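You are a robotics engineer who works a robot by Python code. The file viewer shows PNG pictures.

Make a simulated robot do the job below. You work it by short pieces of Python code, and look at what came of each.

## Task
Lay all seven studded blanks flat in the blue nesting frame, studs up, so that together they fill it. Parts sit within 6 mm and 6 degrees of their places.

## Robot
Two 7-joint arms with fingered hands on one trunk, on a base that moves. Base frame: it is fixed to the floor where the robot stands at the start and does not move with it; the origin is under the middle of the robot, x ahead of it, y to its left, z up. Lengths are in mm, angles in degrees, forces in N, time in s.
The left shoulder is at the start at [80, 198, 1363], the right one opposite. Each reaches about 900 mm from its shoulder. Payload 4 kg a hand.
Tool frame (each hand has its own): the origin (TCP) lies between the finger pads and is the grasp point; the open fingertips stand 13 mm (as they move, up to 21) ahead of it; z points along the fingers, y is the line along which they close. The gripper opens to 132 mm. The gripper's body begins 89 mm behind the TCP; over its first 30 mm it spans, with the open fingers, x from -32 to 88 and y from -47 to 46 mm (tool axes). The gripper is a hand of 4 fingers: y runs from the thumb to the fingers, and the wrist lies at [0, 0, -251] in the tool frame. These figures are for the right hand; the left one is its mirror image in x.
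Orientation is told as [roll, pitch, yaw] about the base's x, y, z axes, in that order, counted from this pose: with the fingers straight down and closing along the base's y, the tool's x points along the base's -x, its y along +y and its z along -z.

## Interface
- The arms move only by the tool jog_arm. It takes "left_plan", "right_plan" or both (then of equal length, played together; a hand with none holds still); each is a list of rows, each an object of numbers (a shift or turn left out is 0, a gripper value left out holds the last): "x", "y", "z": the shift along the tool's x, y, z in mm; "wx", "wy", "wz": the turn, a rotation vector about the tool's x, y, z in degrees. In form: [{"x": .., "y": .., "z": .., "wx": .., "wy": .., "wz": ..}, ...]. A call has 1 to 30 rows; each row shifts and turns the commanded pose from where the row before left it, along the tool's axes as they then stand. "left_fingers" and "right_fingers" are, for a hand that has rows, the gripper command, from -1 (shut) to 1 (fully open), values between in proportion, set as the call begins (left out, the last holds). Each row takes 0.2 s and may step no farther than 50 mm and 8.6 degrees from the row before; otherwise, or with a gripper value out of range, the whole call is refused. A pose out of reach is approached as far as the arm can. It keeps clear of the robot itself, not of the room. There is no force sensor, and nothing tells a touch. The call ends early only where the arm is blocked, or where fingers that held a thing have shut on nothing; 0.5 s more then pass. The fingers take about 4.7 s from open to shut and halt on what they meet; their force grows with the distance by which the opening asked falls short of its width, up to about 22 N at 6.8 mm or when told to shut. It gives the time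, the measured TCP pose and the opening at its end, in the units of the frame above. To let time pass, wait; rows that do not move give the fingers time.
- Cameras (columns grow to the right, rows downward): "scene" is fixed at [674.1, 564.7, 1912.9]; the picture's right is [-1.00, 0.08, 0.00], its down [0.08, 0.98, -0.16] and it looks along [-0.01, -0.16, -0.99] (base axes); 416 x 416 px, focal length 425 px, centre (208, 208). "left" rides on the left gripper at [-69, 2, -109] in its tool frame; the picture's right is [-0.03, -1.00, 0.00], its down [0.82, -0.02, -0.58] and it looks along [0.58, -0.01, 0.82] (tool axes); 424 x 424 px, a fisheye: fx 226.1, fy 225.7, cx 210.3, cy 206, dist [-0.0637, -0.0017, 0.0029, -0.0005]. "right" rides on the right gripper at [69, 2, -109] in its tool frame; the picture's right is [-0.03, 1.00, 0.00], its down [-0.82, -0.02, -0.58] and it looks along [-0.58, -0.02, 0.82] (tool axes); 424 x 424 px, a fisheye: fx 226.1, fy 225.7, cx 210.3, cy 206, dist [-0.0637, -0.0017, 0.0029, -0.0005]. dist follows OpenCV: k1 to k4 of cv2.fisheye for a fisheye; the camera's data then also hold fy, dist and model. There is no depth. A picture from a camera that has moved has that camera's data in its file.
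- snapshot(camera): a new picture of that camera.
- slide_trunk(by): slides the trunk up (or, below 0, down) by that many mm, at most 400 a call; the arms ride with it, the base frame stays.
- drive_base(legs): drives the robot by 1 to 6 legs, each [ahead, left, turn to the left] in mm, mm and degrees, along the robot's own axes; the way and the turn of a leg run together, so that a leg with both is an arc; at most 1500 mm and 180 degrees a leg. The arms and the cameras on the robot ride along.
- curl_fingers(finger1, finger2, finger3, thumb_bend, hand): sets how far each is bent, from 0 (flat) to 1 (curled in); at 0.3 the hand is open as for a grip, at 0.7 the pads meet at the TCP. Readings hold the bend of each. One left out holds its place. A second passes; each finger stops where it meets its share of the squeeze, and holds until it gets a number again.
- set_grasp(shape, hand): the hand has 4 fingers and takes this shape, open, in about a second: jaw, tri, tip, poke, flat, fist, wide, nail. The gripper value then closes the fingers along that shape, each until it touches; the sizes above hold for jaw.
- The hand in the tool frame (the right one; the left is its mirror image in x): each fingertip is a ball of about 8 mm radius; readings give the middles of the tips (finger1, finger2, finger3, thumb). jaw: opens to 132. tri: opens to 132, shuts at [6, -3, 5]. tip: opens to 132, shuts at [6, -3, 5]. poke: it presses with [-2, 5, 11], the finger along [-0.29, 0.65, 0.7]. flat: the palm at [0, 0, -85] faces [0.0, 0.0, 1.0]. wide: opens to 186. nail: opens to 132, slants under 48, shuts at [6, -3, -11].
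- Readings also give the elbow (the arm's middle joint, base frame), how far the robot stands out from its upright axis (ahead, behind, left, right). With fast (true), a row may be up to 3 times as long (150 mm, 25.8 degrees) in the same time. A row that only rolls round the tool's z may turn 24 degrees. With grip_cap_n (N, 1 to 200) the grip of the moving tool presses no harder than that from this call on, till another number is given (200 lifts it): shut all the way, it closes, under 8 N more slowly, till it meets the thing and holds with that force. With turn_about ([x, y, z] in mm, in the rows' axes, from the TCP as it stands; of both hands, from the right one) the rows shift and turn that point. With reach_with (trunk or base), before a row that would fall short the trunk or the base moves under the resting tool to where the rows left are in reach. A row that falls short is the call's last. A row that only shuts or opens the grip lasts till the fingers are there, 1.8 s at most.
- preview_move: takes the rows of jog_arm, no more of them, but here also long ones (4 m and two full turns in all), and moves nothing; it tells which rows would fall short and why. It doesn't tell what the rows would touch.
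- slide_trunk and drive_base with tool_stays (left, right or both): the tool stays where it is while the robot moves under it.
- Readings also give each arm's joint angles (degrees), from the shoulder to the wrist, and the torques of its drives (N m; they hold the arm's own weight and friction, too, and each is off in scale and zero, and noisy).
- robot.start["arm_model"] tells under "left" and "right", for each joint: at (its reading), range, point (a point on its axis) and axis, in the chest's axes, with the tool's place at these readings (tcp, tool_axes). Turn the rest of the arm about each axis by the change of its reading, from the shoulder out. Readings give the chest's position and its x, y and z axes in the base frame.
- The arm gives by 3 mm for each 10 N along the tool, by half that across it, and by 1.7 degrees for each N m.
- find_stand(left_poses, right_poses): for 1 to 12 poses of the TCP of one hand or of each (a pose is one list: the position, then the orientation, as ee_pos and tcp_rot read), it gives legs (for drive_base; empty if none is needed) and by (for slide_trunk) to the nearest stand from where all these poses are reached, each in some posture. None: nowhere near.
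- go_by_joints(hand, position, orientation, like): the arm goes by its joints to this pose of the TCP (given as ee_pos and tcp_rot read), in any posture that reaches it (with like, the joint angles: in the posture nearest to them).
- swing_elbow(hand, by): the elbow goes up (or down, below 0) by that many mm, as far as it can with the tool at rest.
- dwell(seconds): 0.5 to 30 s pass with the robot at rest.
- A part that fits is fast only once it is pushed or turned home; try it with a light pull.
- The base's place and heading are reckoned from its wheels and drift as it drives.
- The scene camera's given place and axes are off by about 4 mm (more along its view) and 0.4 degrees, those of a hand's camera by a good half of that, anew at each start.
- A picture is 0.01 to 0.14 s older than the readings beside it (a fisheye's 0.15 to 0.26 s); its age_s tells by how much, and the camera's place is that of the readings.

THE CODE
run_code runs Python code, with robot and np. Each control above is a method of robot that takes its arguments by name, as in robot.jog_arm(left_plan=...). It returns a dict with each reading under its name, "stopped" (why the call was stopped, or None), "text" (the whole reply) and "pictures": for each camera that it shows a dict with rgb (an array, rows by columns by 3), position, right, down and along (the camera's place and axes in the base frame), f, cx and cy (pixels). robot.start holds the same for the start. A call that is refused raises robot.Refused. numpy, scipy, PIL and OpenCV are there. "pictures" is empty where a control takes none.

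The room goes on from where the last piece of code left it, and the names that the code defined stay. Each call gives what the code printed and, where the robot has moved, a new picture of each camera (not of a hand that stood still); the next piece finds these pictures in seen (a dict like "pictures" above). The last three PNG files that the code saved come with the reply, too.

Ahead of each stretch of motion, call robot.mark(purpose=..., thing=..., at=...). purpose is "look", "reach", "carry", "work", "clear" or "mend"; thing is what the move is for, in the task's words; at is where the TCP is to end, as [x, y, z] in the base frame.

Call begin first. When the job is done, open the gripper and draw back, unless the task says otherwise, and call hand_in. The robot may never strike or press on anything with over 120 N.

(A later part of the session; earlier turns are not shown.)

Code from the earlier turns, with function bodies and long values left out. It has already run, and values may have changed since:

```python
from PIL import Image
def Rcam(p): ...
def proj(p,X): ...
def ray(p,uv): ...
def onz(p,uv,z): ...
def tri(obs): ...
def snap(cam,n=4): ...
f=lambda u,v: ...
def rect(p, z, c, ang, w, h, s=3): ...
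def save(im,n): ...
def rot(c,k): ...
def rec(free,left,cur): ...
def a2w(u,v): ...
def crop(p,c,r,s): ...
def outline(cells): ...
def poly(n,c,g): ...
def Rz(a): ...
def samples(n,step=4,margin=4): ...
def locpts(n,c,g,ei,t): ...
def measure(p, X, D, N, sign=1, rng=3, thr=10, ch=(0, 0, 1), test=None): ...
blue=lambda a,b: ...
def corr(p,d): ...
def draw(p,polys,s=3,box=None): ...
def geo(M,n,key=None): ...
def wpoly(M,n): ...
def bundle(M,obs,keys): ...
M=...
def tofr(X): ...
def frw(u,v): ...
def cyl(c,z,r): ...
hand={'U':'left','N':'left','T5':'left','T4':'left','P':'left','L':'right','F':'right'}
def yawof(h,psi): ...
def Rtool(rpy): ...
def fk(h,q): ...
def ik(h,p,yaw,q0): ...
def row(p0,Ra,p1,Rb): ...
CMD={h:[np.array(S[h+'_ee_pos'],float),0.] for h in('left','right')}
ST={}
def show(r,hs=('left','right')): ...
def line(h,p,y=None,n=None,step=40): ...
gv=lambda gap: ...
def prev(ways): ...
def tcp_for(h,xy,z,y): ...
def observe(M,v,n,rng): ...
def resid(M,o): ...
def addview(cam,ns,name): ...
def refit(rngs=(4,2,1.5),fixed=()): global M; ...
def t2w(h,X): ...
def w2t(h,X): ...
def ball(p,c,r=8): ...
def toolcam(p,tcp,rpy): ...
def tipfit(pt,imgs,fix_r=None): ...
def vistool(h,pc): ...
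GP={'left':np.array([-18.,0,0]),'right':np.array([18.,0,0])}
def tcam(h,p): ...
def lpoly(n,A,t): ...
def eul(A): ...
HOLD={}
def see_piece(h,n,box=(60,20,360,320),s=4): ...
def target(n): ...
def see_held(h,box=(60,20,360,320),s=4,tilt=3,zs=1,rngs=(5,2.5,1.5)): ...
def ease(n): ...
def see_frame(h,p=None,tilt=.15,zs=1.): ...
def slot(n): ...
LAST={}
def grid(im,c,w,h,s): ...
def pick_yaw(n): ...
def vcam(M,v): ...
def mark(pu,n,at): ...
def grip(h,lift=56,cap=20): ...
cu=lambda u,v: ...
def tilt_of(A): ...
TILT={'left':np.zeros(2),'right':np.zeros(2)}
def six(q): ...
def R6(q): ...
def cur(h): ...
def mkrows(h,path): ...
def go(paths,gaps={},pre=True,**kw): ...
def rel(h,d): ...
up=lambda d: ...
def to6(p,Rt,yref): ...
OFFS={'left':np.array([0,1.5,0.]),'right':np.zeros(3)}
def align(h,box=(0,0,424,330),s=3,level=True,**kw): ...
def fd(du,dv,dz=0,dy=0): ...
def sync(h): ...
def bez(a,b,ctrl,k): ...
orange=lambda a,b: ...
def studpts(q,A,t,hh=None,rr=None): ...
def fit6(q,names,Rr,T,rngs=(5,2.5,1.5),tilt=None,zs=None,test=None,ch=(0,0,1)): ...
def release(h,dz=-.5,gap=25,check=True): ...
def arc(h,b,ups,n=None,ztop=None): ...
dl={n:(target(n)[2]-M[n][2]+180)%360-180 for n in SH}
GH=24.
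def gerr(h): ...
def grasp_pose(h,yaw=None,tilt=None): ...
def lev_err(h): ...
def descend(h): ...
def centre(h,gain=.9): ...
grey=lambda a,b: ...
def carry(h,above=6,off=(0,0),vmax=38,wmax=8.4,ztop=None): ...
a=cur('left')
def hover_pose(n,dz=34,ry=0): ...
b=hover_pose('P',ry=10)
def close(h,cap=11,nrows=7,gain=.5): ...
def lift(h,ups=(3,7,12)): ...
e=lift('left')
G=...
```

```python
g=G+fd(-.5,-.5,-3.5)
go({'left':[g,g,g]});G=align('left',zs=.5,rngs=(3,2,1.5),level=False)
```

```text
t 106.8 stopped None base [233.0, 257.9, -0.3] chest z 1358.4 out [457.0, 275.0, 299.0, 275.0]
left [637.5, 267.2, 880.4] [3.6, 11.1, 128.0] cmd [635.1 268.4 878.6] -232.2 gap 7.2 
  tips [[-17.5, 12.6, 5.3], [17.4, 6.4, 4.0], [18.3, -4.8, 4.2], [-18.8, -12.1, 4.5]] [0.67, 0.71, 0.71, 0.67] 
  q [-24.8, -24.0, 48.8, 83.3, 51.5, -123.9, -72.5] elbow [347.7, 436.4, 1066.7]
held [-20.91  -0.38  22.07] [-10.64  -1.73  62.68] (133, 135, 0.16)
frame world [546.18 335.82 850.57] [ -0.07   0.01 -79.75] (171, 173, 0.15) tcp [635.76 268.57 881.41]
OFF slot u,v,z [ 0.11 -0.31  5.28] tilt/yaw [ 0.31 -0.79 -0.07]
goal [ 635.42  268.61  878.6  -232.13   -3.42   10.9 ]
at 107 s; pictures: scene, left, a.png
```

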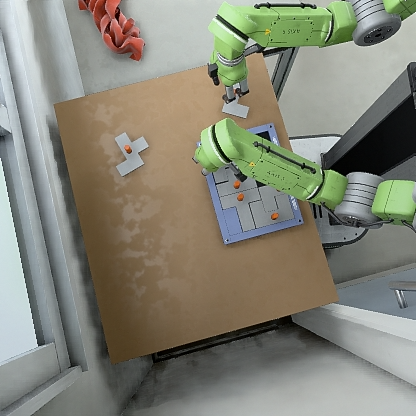

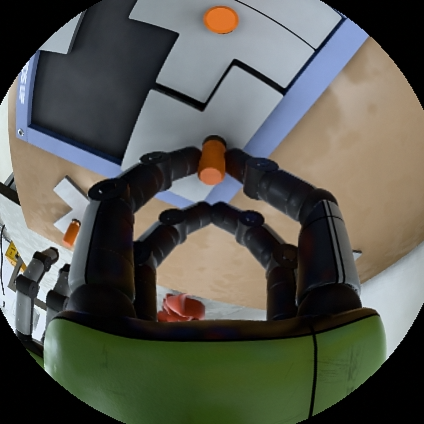

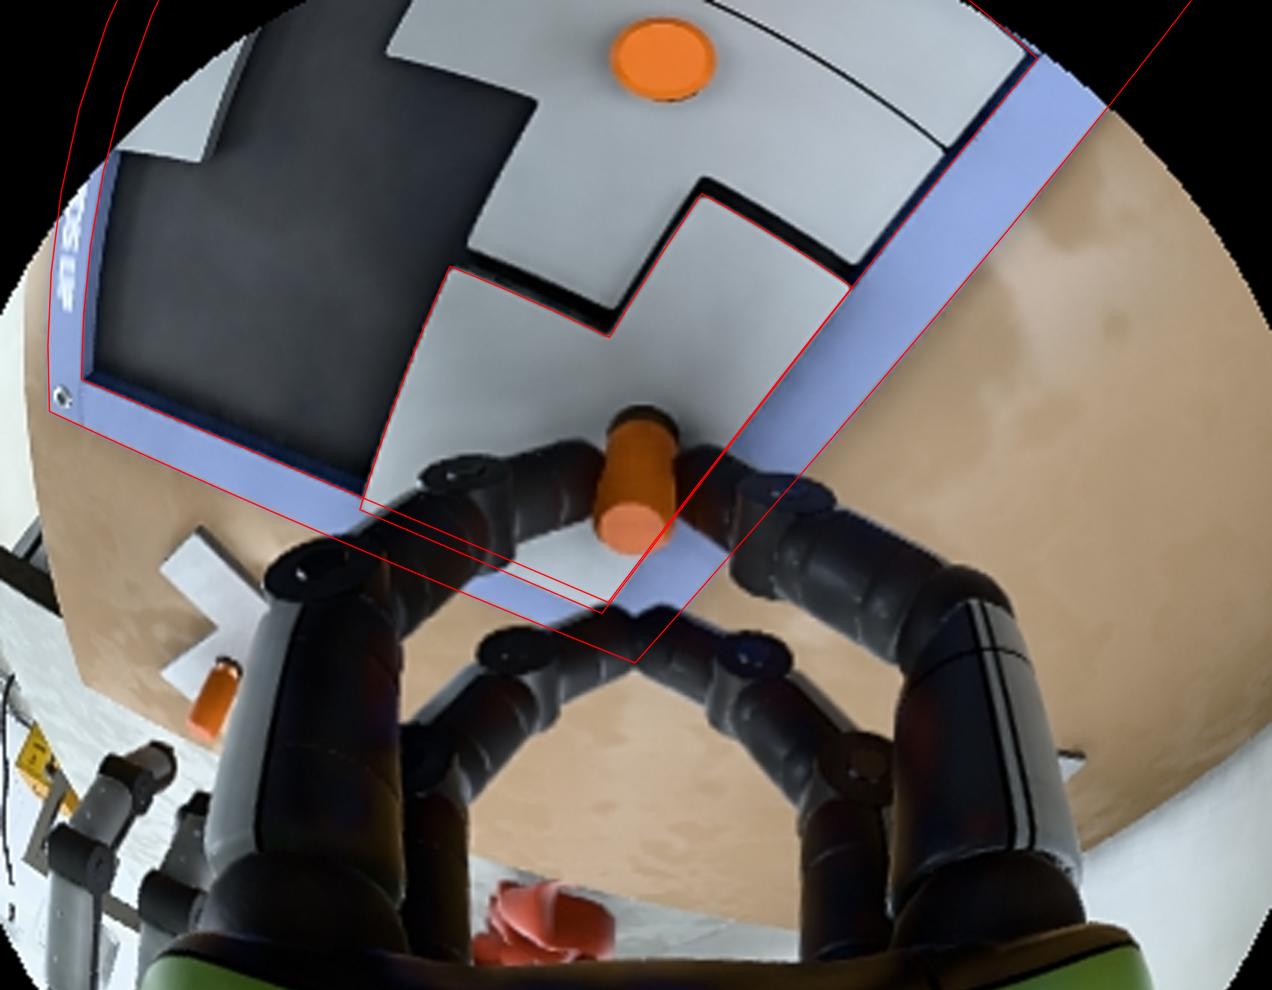

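```python
a=cur('left')+fd(-.4,0)
go({'left':[a+up(-d) for d in(1.8,4,5.6)]});G=align('left',zs=.5,rngs=(3,2,1.5),level=False)
```

```text
t 107.8 stopped None base [233.1, 257.9, -0.3] chest z 1358.4 out [459.0, 275.0, 298.0, 275.0]
left [638.0, 266.9, 874.6] [3.6, 11.1, 128.0] cmd [635.  268.8 873. ] -232.2 gap 7.2 
  tips [[-17.5, 12.6, 5.3], [17.4, 6.4, 4.0], [18.3, -4.8, 4.2], [-18.8, -12.1, 4.5]] [0.67, 0.71, 0.71, 0.67] 
  q [-24.6, -23.6, 47.8, 83.0, 50.7, -122.6, -73.5] elbow [342.4, 441.9, 1066.4]
held [-21.03  -0.38  22.14] [-11.2   -2.25  62.71] (143, 144, 0.14)
frame world [547.21 334.52 850.86] [ -0.07  -0.02 -79.67] (182, 191, 0.21) tcp [637.59 267.42 875.92]
OFF slot u,v,z [ 0.11  0.36 -0.61] tilt/yaw [-0.12 -0.17 -0.13]
goal [ 634.7   268.9   873.   -232.07   -3.42   10.9 ]
at 108 s; pictures: scene, left, a.png
```

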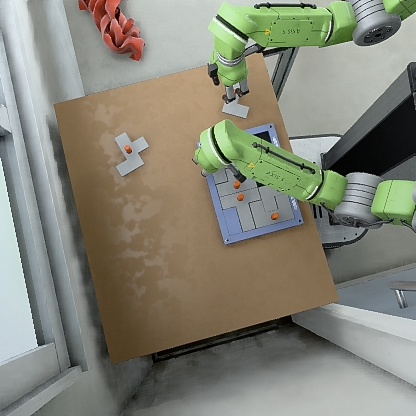

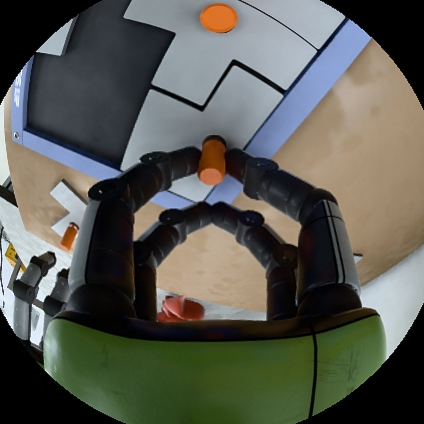

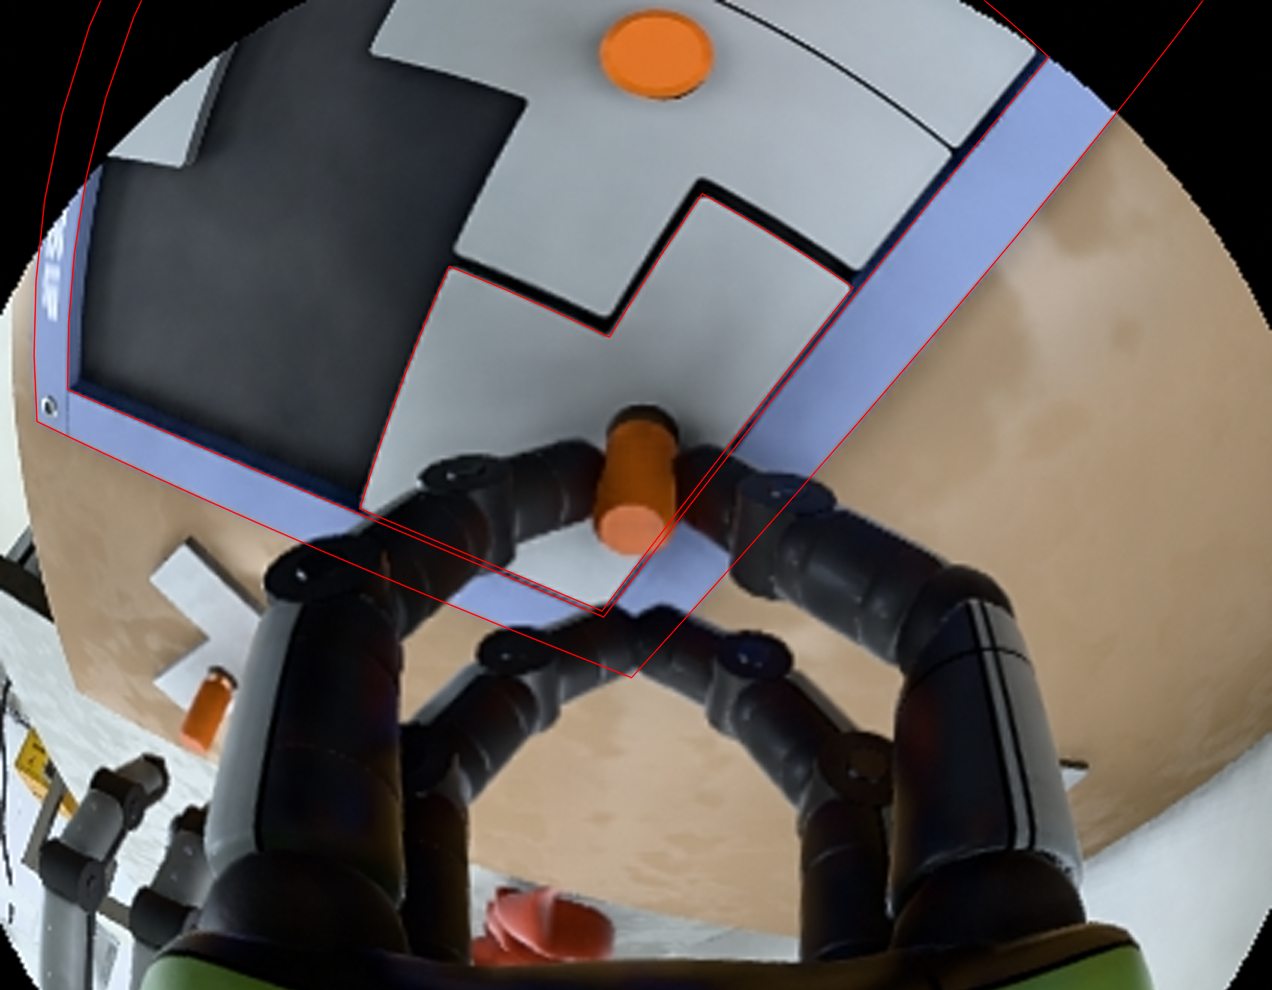

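```python
a=cur('left');go({'left':[a+fd(0,.3,-1.4)]})
release('left',dz=0);save(np.array(Image.open('a.png')),'b.png')
assert np.abs(LAST['ang'][:2]).max()<2
GP['right']=np.array([17.8,0,0])
print(ST['right_ee_pos'],ST['right_tcp_rot']);sync('right')
A,t=see_piece('right','L');print(lev_err('right'))
g=grasp_pose('right');a=cur('right')
pl_=arc('left',[660,645,950,-245,0,5],[9,24,42]);k=len(pl_)
pr_=[a+(g-a)*[u,u,w,u,u,u] for u,w in zip(np.minimum(1,ease(k-3)*2.5),ease(k-3))]+[g]*3
mark('reach','L',g)
go({'left':pl_,'right':pr_},{'right':24});A,t=see_piece('right','L');print(lev_err('right'))
```

```text
t 108.3 stopped None base [233.1, 257.9, -0.3] chest z 1358.4 out [458.0, 275.0, 298.0, 275.0]
left [637.8, 266.8, 874.3] [3.6, 11.1, 128.0] cmd [635.3 268.9 871.6] -232.2 gap 7.2 
  tips [[-17.5, 12.6, 5.3], [17.4, 6.4, 4.0], [18.3, -4.8, 4.2], [-18.8, -12.1, 4.5]] [0.67, 0.71, 0.71, 0.67] 
  q [-24.6, -23.6, 47.8, 83.0, 50.6, -122.5, -73.6] elbow [342.4, 441.9, 1066.4]
t 110.0 stopped None base [233.0, 257.9, -0.3] chest z 1358.4 out [467.0, 275.0, 298.0, 275.0]
left [638.0, 266.7, 873.5] [3.6, 11.0, 128.0] cmd [635.3 268.9 871.6] -232.2 gap 26.6 
  tips [[-18.4, 20.5, 4.5], [18.3, 20.2, 4.7], [18.2, -20.0, 4.9], [-17.7, -21.3, 5.0]] [0.62, 0.63, 0.62, 0.62] 
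  q [-24.6, -23.5, 47.6, 82.9, 50.6, -122.3, -73.7] elbow [342.4, 441.9, 1066.4]
held [-20.83  -0.53  20.44] [-11.42  -2.51  62.5 ] (148, 154, 0.08)
frame world [547.6  334.49 851.52] [ -0.1   -0.02 -79.79] (197, 201, 0.14) tcp [636.94 267.8  874.38]
OFF slot u,v,z [-0.84 -0.29 -1.08] tilt/yaw [-0.38  0.04 -0.36]
goal [ 635.86  268.17  871.6  -231.84   -3.42   10.9 ]
[583.6, 96.2, 908.2] [0.4, 0.0, 23.5]
right [583.6  96.2 908.2  23.5  -0.4   0. ]
blank in tool [14.38  6.69 64.77] [   0.26   -0.28 -134.66] (149, 151, 0.06) world [566.94  95.44 843.15] [  -0.01   -0.09 -111.18] tcp [583.    94.72 907.87]
[-3.420822    7.10307053 40.72587208]
t 113.9 stopped None base [233.0, 257.9, -0.3] chest z 1363.6 out [495.0, 275.0, 486.0, 275.0]
left [663.2, 643.9, 949.4] [0.4, 5.3, 115.4] cmd [660. 645. 950.] -245.0 gap 26.6 
  tips [[-18.4, 20.5, 4.5], [18.3, 20.2, 4.7], [18.8, -20.2, 5.6], [-17.7, -21.3, 5.0]] [0.62, 0.63, 0.62, 0.62] 
  q [31.6, -15.1, 62.9, 65.3, 68.2, -150.8, -121.7] elbow [402.0, 509.3, 1113.3]
right [583.5, 104.6, 867.5] [0.4, 0.0, 23.5] cmd [583.9 104.1 867.5] 23.5 gap 23.9 
  tips [[17.7, 19.7, 5.3], [-17.3, 20.3, 5.2], [-18.3, -20.1, 5.2], [17.9, -19.6, 4.3]] [0.63, 0.63, 0.63, 0.63] 
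  q [-9.1, -41.8, 57.4, 87.7, 133.5, 129.7, 29.0] elbow [282.1, 54.4, 1084.8]
blank in tool [18.06 -1.17 24.68] [   0.32   -0.23 -134.73] (115, 131, 0.14) world [566.25  95.54 843.96] [   0.05   -0.11 -111.24] tcp [582.44 103.72 868.61]
[ 0.27780671 -1.03109392  0.68735841]
at 114 s; pictures: scene, right, left, b.png, a.png
```

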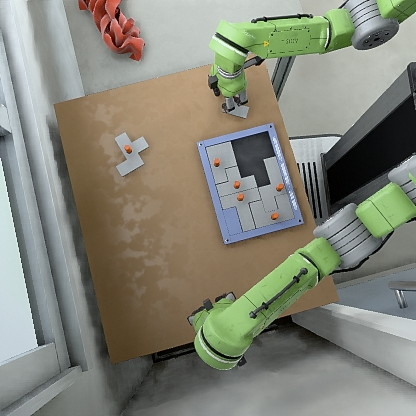

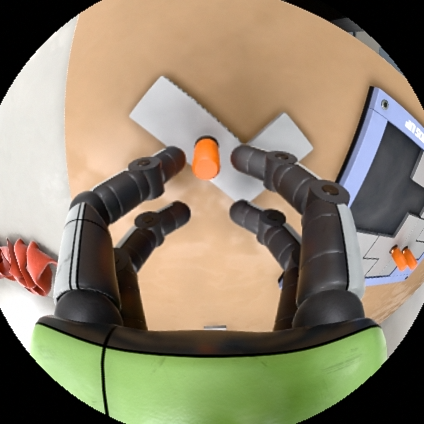

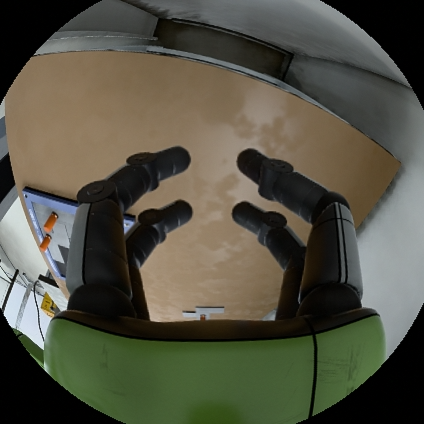

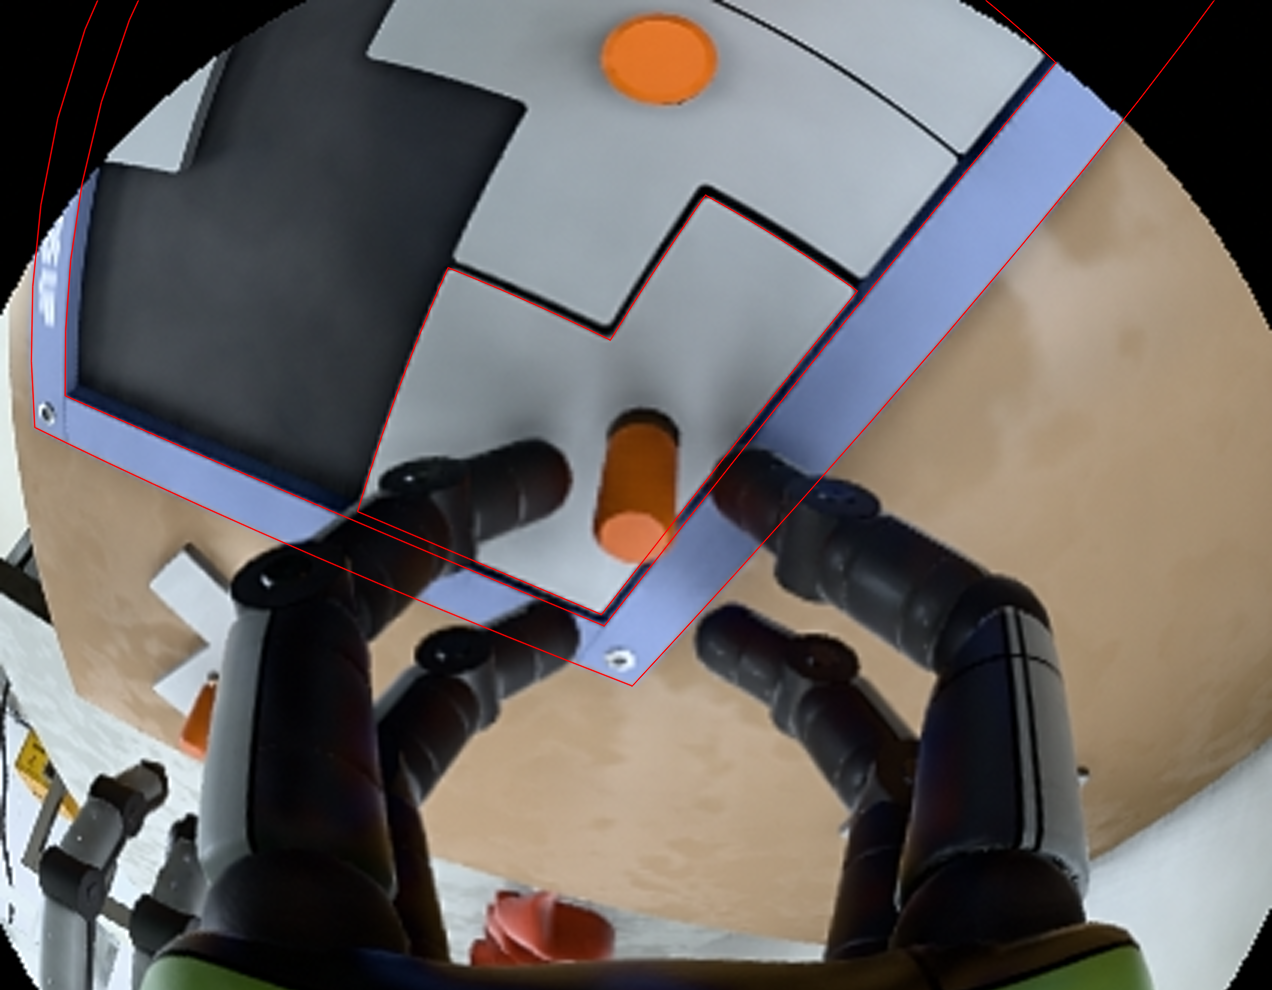

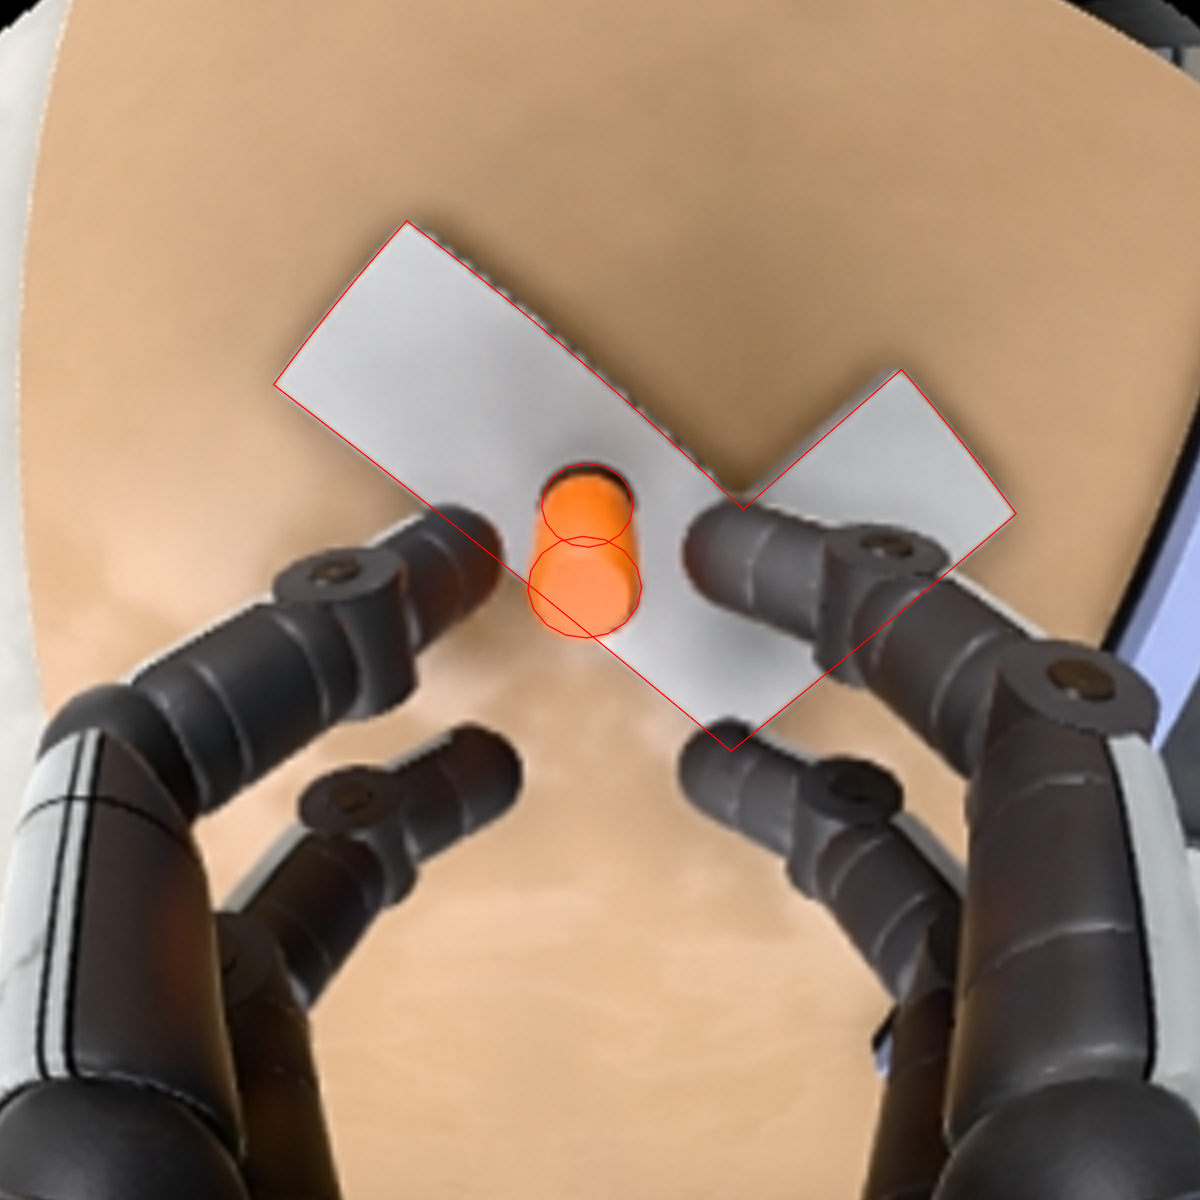

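```python
e=close('right',cap=10);save(np.array(Image.open('a.png')),'b.png')
if abs(e[0])<1.1:e2=lift('right')
```

```text
t 116.7 stopped None base [233.0, 257.9, -0.3] chest z 1363.6 out [495.0, 275.0, 486.0, 275.0]
right [584.1, 103.3, 866.8] [0.4, 0.0, 23.5] cmd [584.  103.5 867.5] 23.5 gap 6.0 
  tips [[17.9, 11.3, 5.3], [-18.5, 5.0, 3.9], [-18.2, -5.7, 3.8], [17.9, -12.1, 4.8]] [0.68, 0.71, 0.71, 0.67] 
  q [-8.9, -41.7, 57.2, 87.6, 133.6, 129.5, 28.9] elbow [282.1, 54.4, 1084.8]
blank in tool [18.6  -0.14 23.85] [   0.23   -0.32 -134.86] (117, 128, 0.15) world [566.74  95.51 843.6 ] [   0.05   -0.12 -111.42] tcp [583.79 102.93 867.46]
err [ 0.78 -0.01 -0.15]
t 117.8 stopped None base [233.0, 257.9, -0.3] chest z 1363.6 out [495.0, 275.0, 486.0, 275.0]
right [584.2, 103.4, 879.9] [0.3, 0.0, 23.5] cmd [584.  103.5 879.5] 23.5 gap 5.7 
  tips [[17.9, 11.3, 5.3], [-18.5, 5.0, 3.9], [-18.2, -5.7, 3.8], [17.9, -12.1, 4.8]] [0.67, 0.71, 0.71, 0.67] 
  q [-9.0, -42.9, 59.5, 88.2, 131.8, 132.2, 27.3] elbow [280.4, 55.7, 1089.5]
held [18.68 -0.39 23.77] [   2.11   -2.49 -135.13] (108, 118, 0.15)
droop [2.85 0.28] err [ 0.79  0.69 -0.2 ]
at 118 s; pictures: scene, right, b.png, a.png
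```

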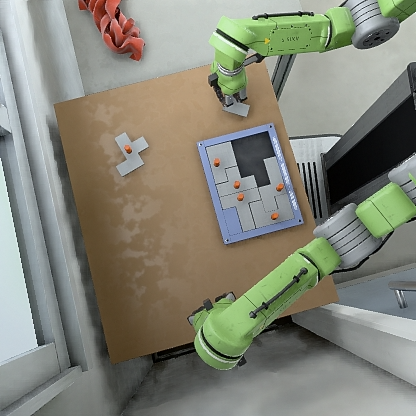

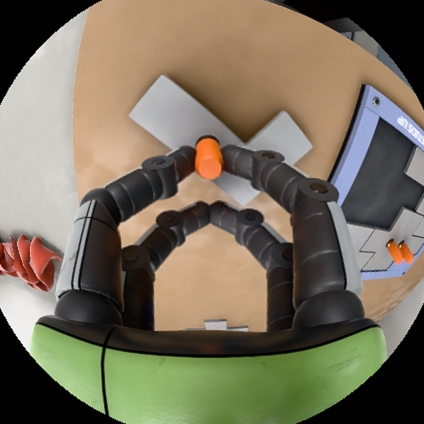

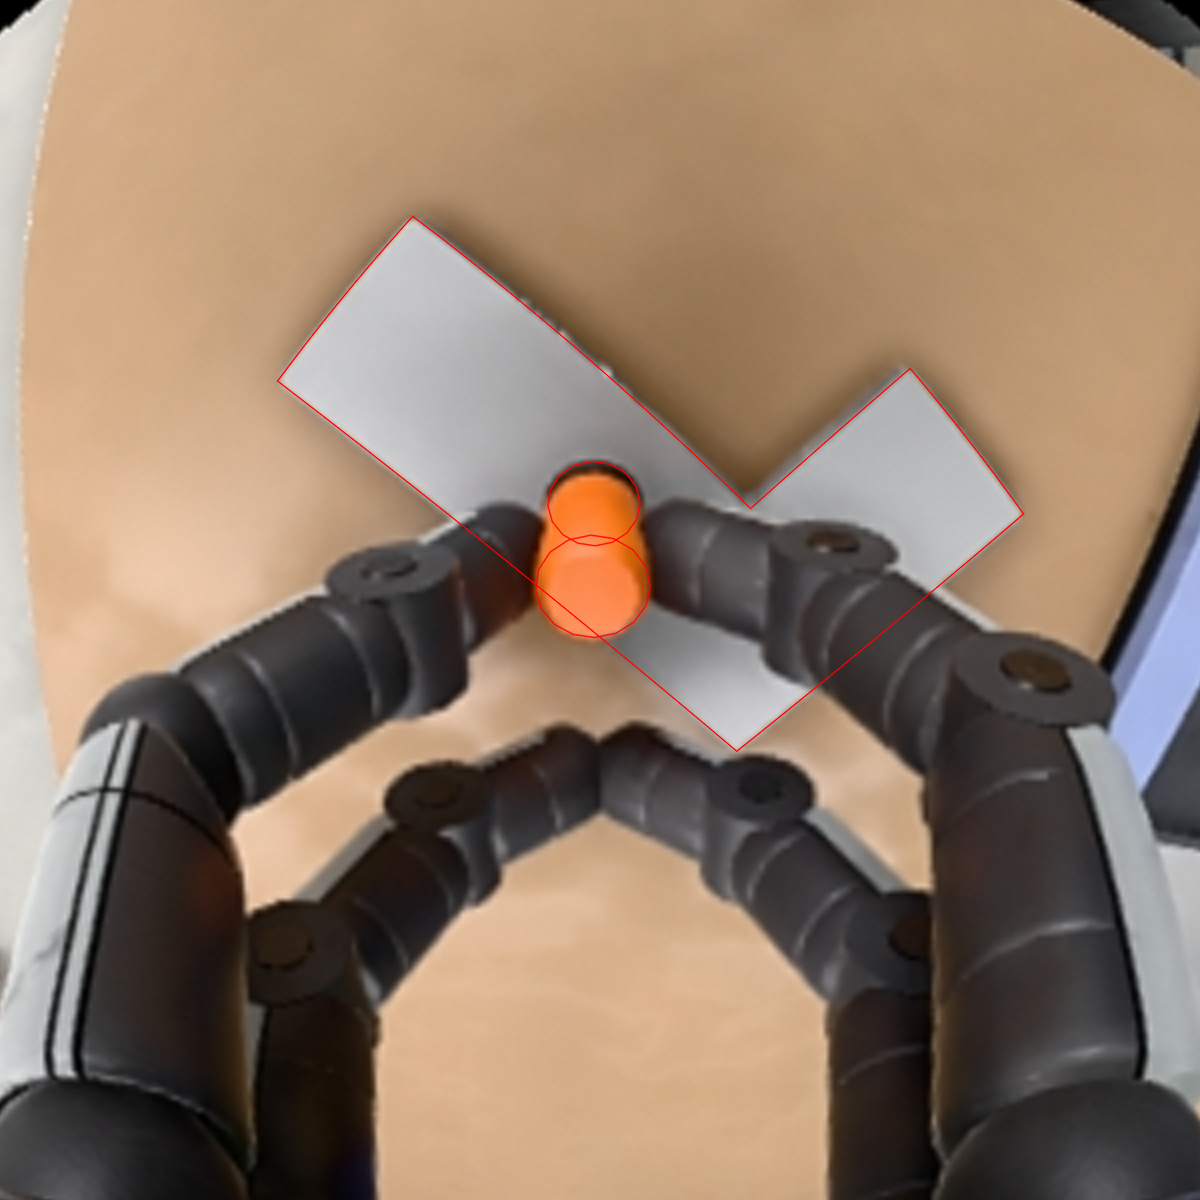

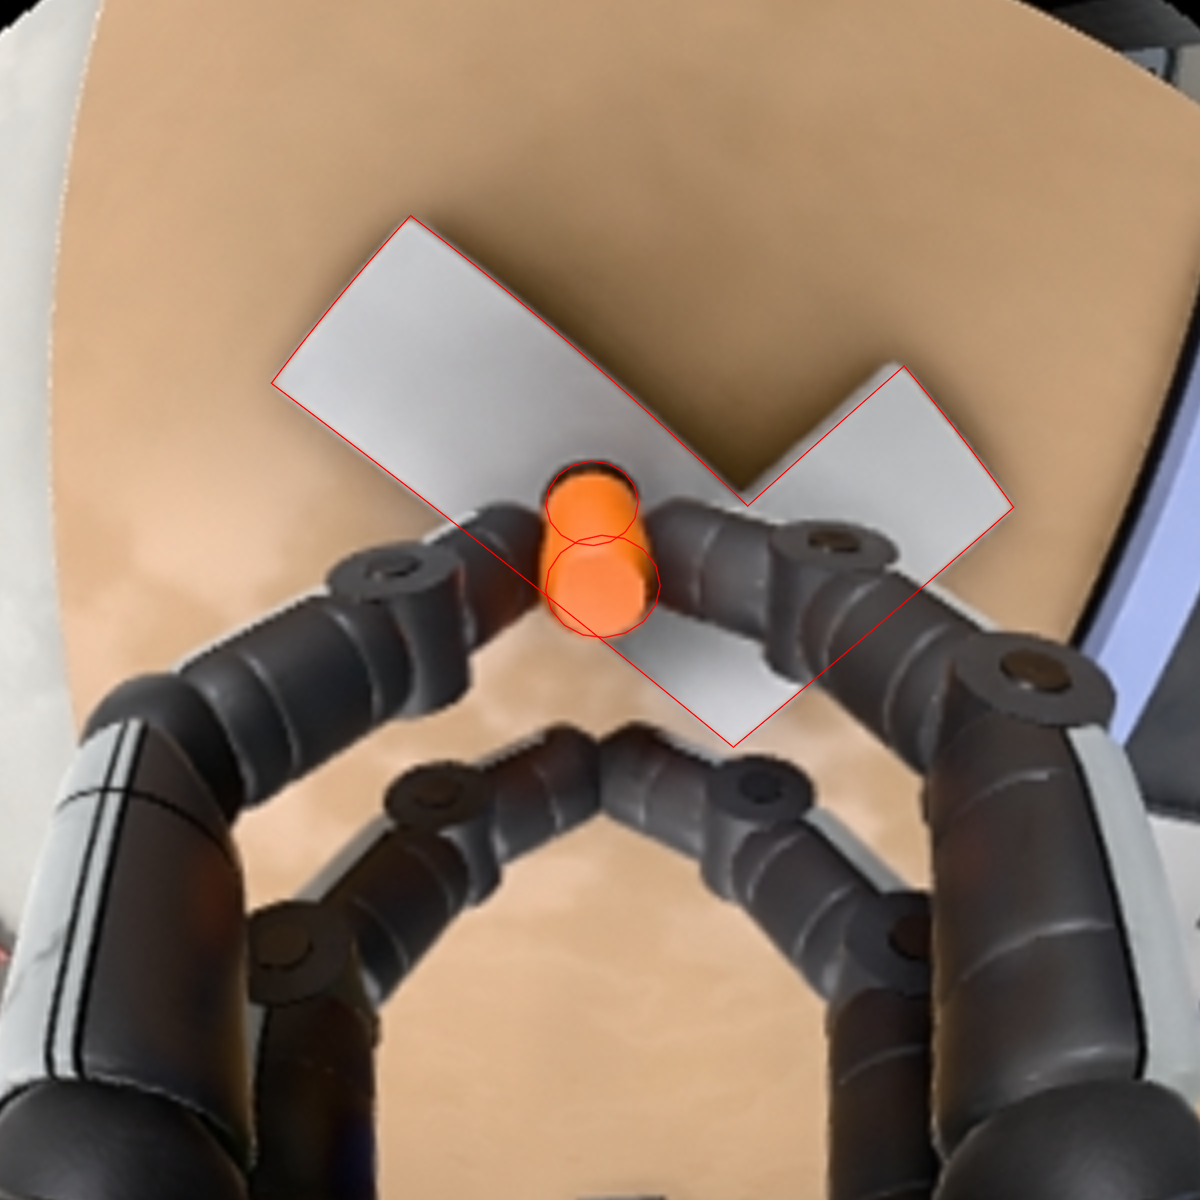

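```python
def carry(h,above=6,off=(0,0),vmax=38,wmax=8.4,dz=43):
    n,A,t=HOLD[h];T=target(n);Rt=Rz(T[2])@A.T
    b=to6(np.r_[T[:2],M['zf'][0]+above]-Rt@t+OFFS[h],Rt,CMD[h][1]+dl[n])+fd(*off);a=cur(h)
    k=int(np.ceil(1.33*max(np.linalg.norm((b-a)[:2])/vmax,abs(b[3]-a[3])/wmax)))
    path=[a+(b+up(dz)-a)*s for s in ease(k)]
    for i,q in enumerate(path):q[2]=a[2]+(b[2]+dz-a[2])*np.sin(min(1,(i+1)/(6 if dz>30 else 3))*np.pi/2)
    path[-2]-=up(1.5);path[-1]-=up(6)
    path+=[b+up((dz-6)*s) for s in((.66,.3,.08,0) if dz>30 else (.3,0))]
    for i in range(0,len(path),30):go({h:path[i:i+30]})
carry('right',above=8,off=(-1,0),dz=13);G=align('right',zs=.5,rngs=(3,2,1.5))
```

```text
t 120.6 stopped None base [233.0, 257.9, -0.3] chest z 1363.6 out [495.0, 275.0, 486.0, 327.0]
right [546.8, 216.9, 881.8] [3.1, -0.3, -34.6] cmd [546.4 217.4 882.7] -34.54 gap 5.7 
  tips [[17.9, 11.3, 5.3], [-18.5, 5.0, 3.9], [-18.2, -5.7, 3.8], [17.9, -12.1, 4.8]] [0.68, 0.71, 0.71, 0.67] 
  q [-33.4, -33.3, 41.9, 101.8, 129.1, 136.9, 106.6] elbow [288.0, 43.8, 1059.4]
held [18.63 -0.79 23.9 ] [   1.74   -2.91 -135.02] (130, 130, 0.1)
frame world [546.86 336.1  850.21] [ -0.03   0.04 -79.66] (159, 166, 0.06) tcp [544.85 218.42 881.83]
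OFF slot u,v,z [-0.12 -1.78  7.66] tilt/yaw [-0.39  0.27  0.03]
goal [547.96 217.71 882.81 -34.56  -3.33  -0.74]
at 121 s; pictures: scene, right, a.png
```

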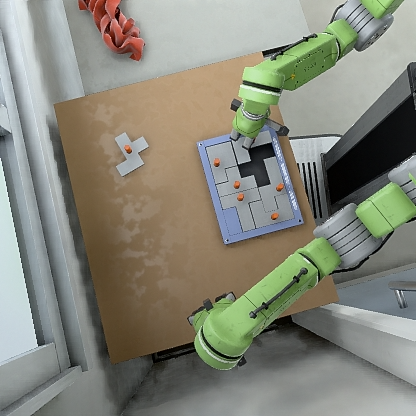

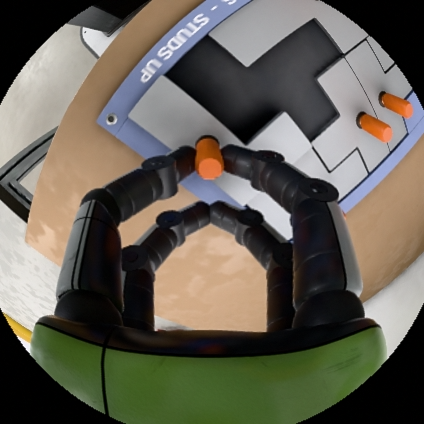

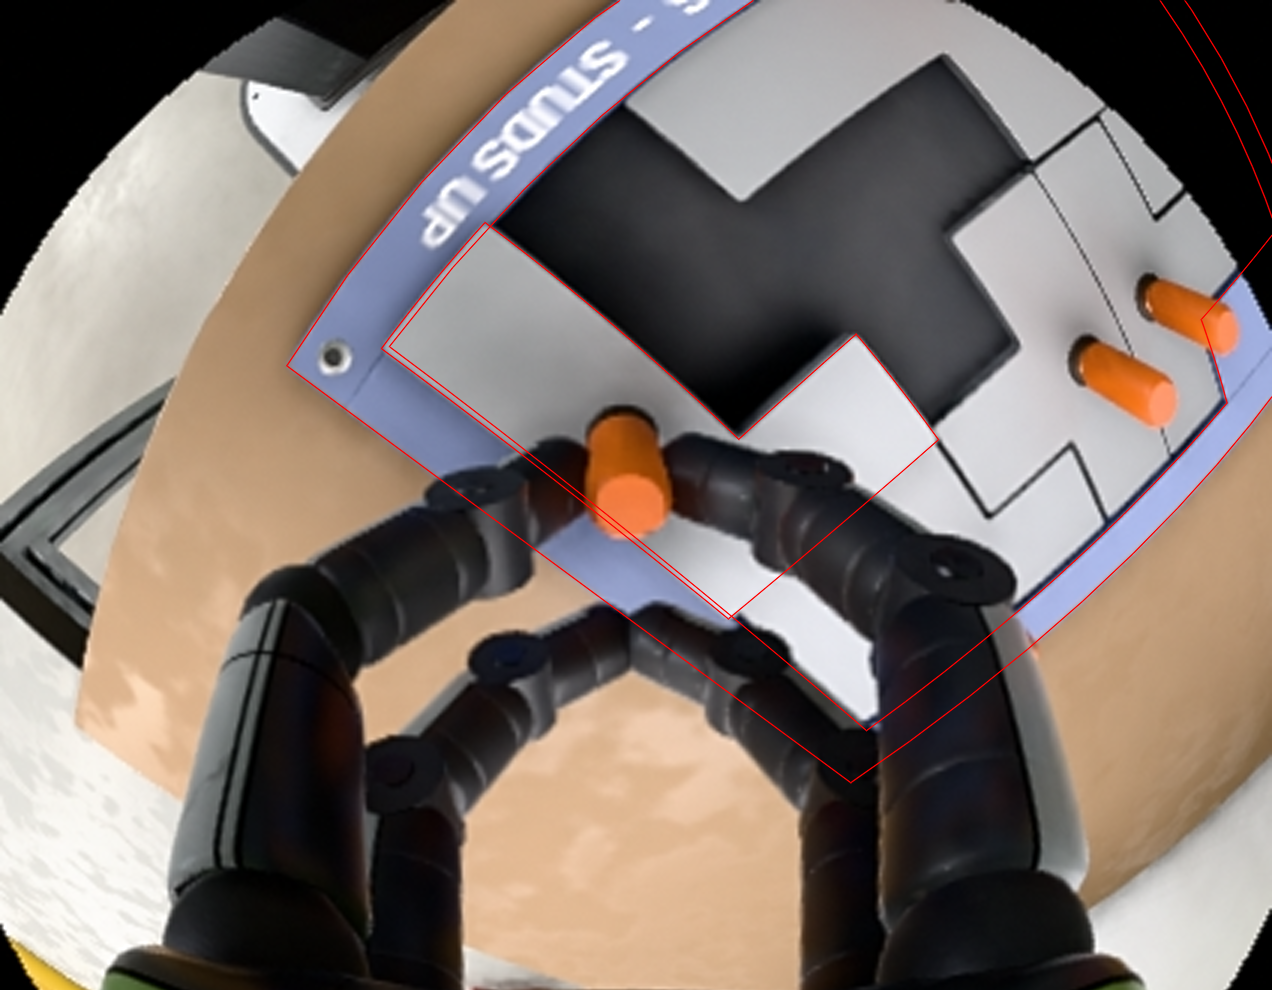

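```python
g=G+fd(-.4,0,-2.5)
go({'right':[g,g,g]});G=align('right',zs=.5,rngs=(3,2,1.5),level=False)
```

```text
t 121.3 stopped None base [233.1, 257.9, -0.3] chest z 1363.6 out [495.0, 275.0, 486.0, 327.0]
right [547.9, 218.8, 880.4] [3.2, -0.8, -34.6] cmd [547.9 218.1 880.3] -34.56 gap 5.3 
  tips [[17.9, 11.3, 5.3], [-18.5, 5.0, 3.9], [-18.2, -5.7, 3.8], [18.2, -13.3, 4.9]] [0.68, 0.71, 0.71, 0.67] 
  q [-33.6, -32.9, 41.3, 101.8, 129.4, 136.0, 107.3] elbow [289.2, 43.0, 1060.4]
held [18.69 -0.84 24.07] [   1.4    -3.02 -135.04] (133, 135, 0.1)
frame world [546.17 334.26 850.74] [ -0.     0.03 -79.67] (154, 173, 0.13) tcp [546.46 218.77 879.8 ]
OFF slot u,v,z [-1.75  0.99  4.79] tilt/yaw [-0.12  0.37  0.1 ]
goal [547.21 216.18 880.31 -34.66  -3.33  -0.74]
at 121 s; pictures: scene, a.png
```

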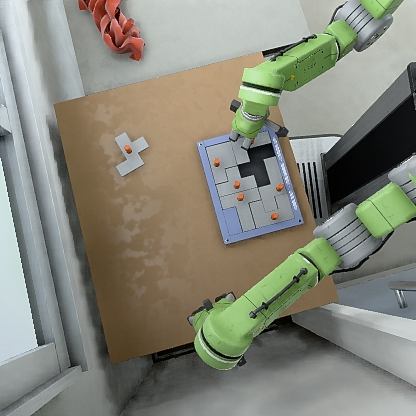

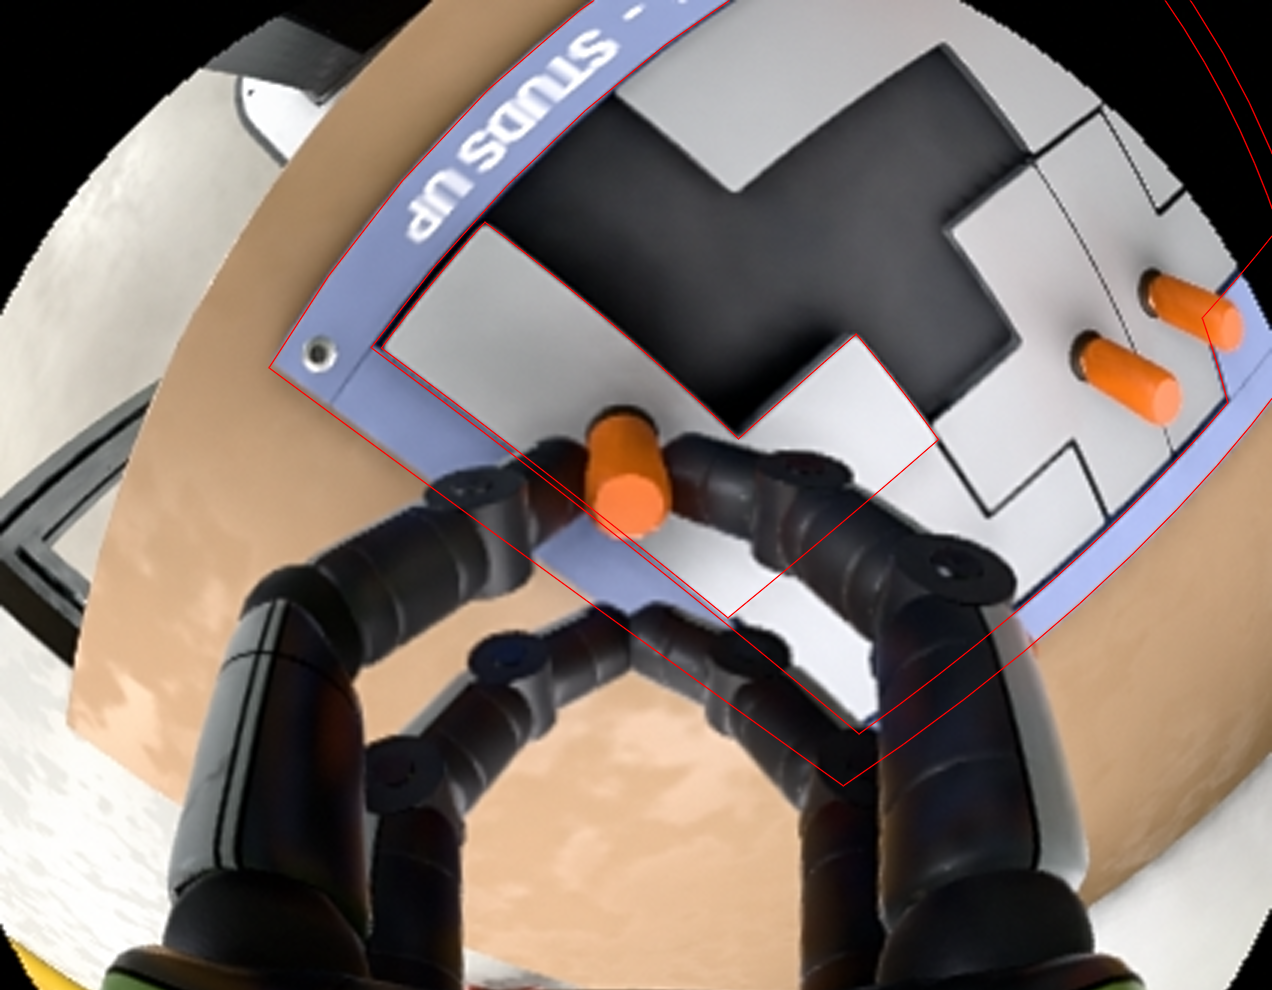

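```python
g=cur('right')+fd(1.1,-1.0,-.3)
go({'right':[g,g]});G=align('right',zs=.5,rngs=(3,2,1.5),level=False)
e=LAST['e']
if abs(e[1])<.6 and e[0]<.6:
    a=cur('right');d=e[2]+.3
    go({'right':[a+up(-d*s) for s in(.35,.72,1)]});G=align('right',zs=.5,rngs=(3,2,1.5),level=False)
```

```text
t 121.8 stopped None base [233.0, 257.9, -0.3] chest z 1363.6 out [495.0, 275.0, 486.0, 327.0]
right [547.8, 216.4, 879.2] [3.2, -0.8, -34.6] cmd [547.1 216.8 880. ] -34.56 gap 5.3 
  tips [[17.9, 11.3, 5.3], [-18.5, 5.0, 3.9], [-18.2, -5.7, 3.8], [18.2, -13.3, 4.9]] [0.68, 0.71, 0.71, 0.67] 
  q [-33.5, -33.2, 41.0, 102.1, 129.6, 135.7, 107.5] elbow [287.5, 39.5, 1061.0]
held [18.72 -0.96 24.16] [   1.11   -2.61 -135.04] (133, 134, 0.13)
frame world [546.46 334.33 849.29] [ -0.07  -0.   -79.59] (155, 169, 0.11) tcp [547.05 217.89 878.8 ]
OFF slot u,v,z [-0.68  0.77  5.06] tilt/yaw [0.14 0.6  0.07]
goal [546.46 216.02 880.01 -34.62  -3.33  -0.74]
at 122 s; pictures: scene, a.png
```

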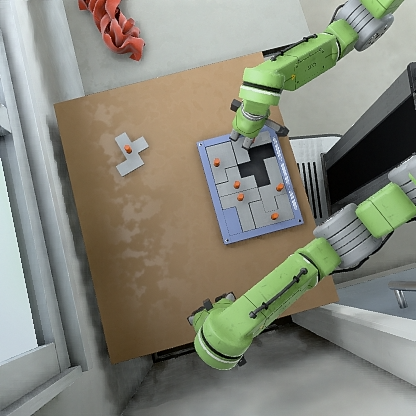

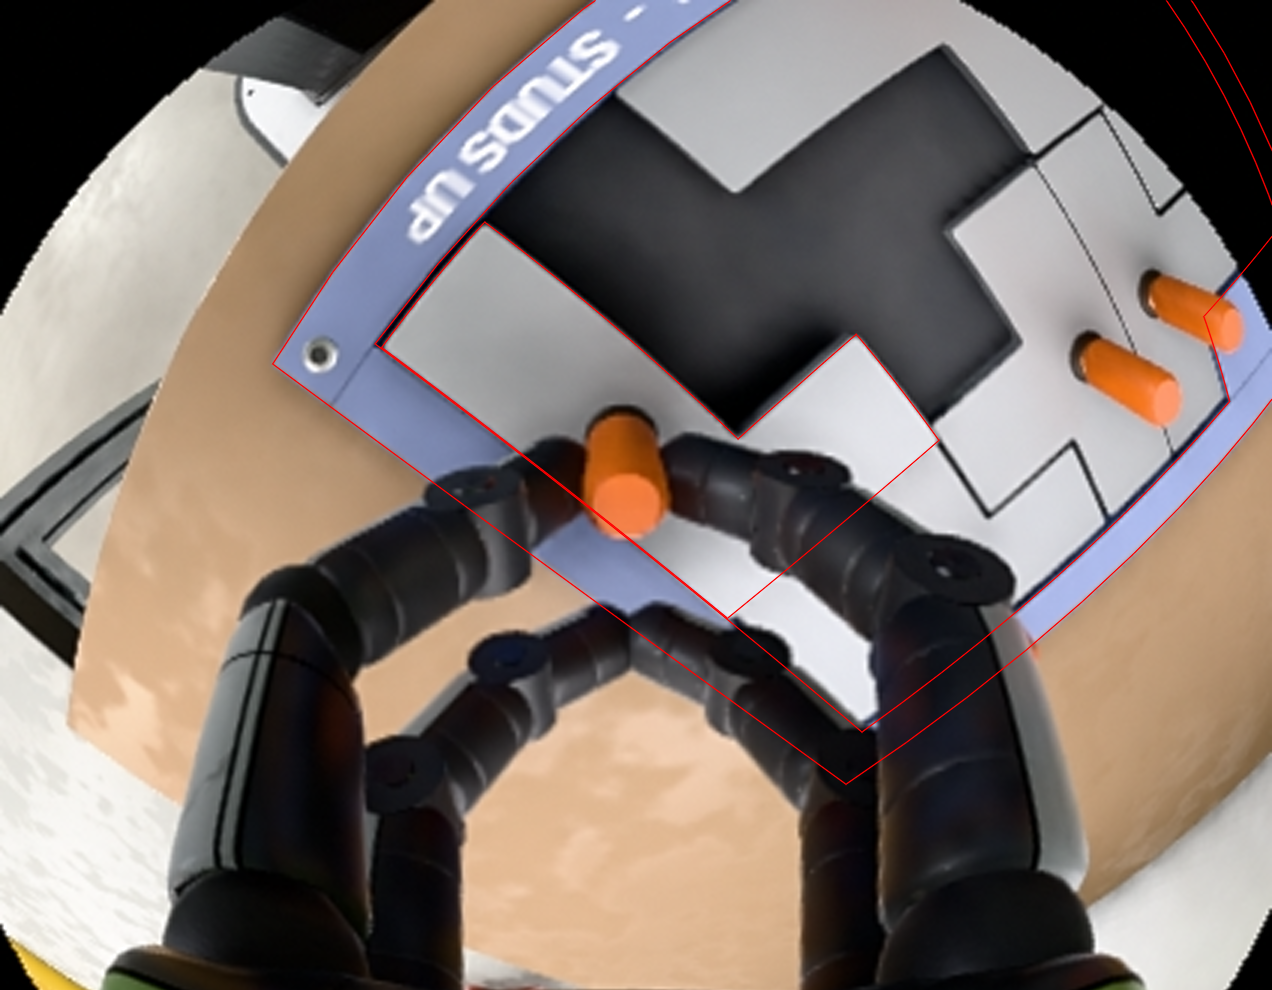

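```python
a=cur('right')
go({'right':[a+up(-d) for d in(.8,2,3.8,5.3)]});G=align('right',zs=.5,rngs=(3,2,1.5),level=False)
```

```text
t 122.9 stopped None base [233.0, 257.9, -0.3] chest z 1363.6 out [495.0, 275.0, 486.0, 326.0]
right [548.7, 217.3, 873.6] [3.2, -0.8, -34.6] cmd [547.1 216.8 874.7] -34.56 gap 5.3 
  tips [[17.9, 11.3, 5.3], [-18.5, 5.0, 3.9], [-18.2, -5.7, 3.8], [18.2, -13.3, 4.9]] [0.68, 0.71, 0.71, 0.67] 
  q [-33.4, -32.6, 40.0, 101.9, 130.5, 134.4, 108.2] elbow [287.7, 41.7, 1061.5]
held [18.66 -0.95 24.08] [   1.22   -2.43 -134.91] (132, 134, 0.06)
frame world [547.47 336.67 850.23] [  0.     0.02 -79.69] (166, 177, 0.14) tcp [547.42 219.55 874.42]
OFF slot u,v,z [-0.04  0.3  -0.12] tilt/yaw [0.42 0.47 0.27]
goal [546.76 216.68 874.71 -34.83  -3.33  -0.74]
at 123 s; pictures: scene, right, a.png
```

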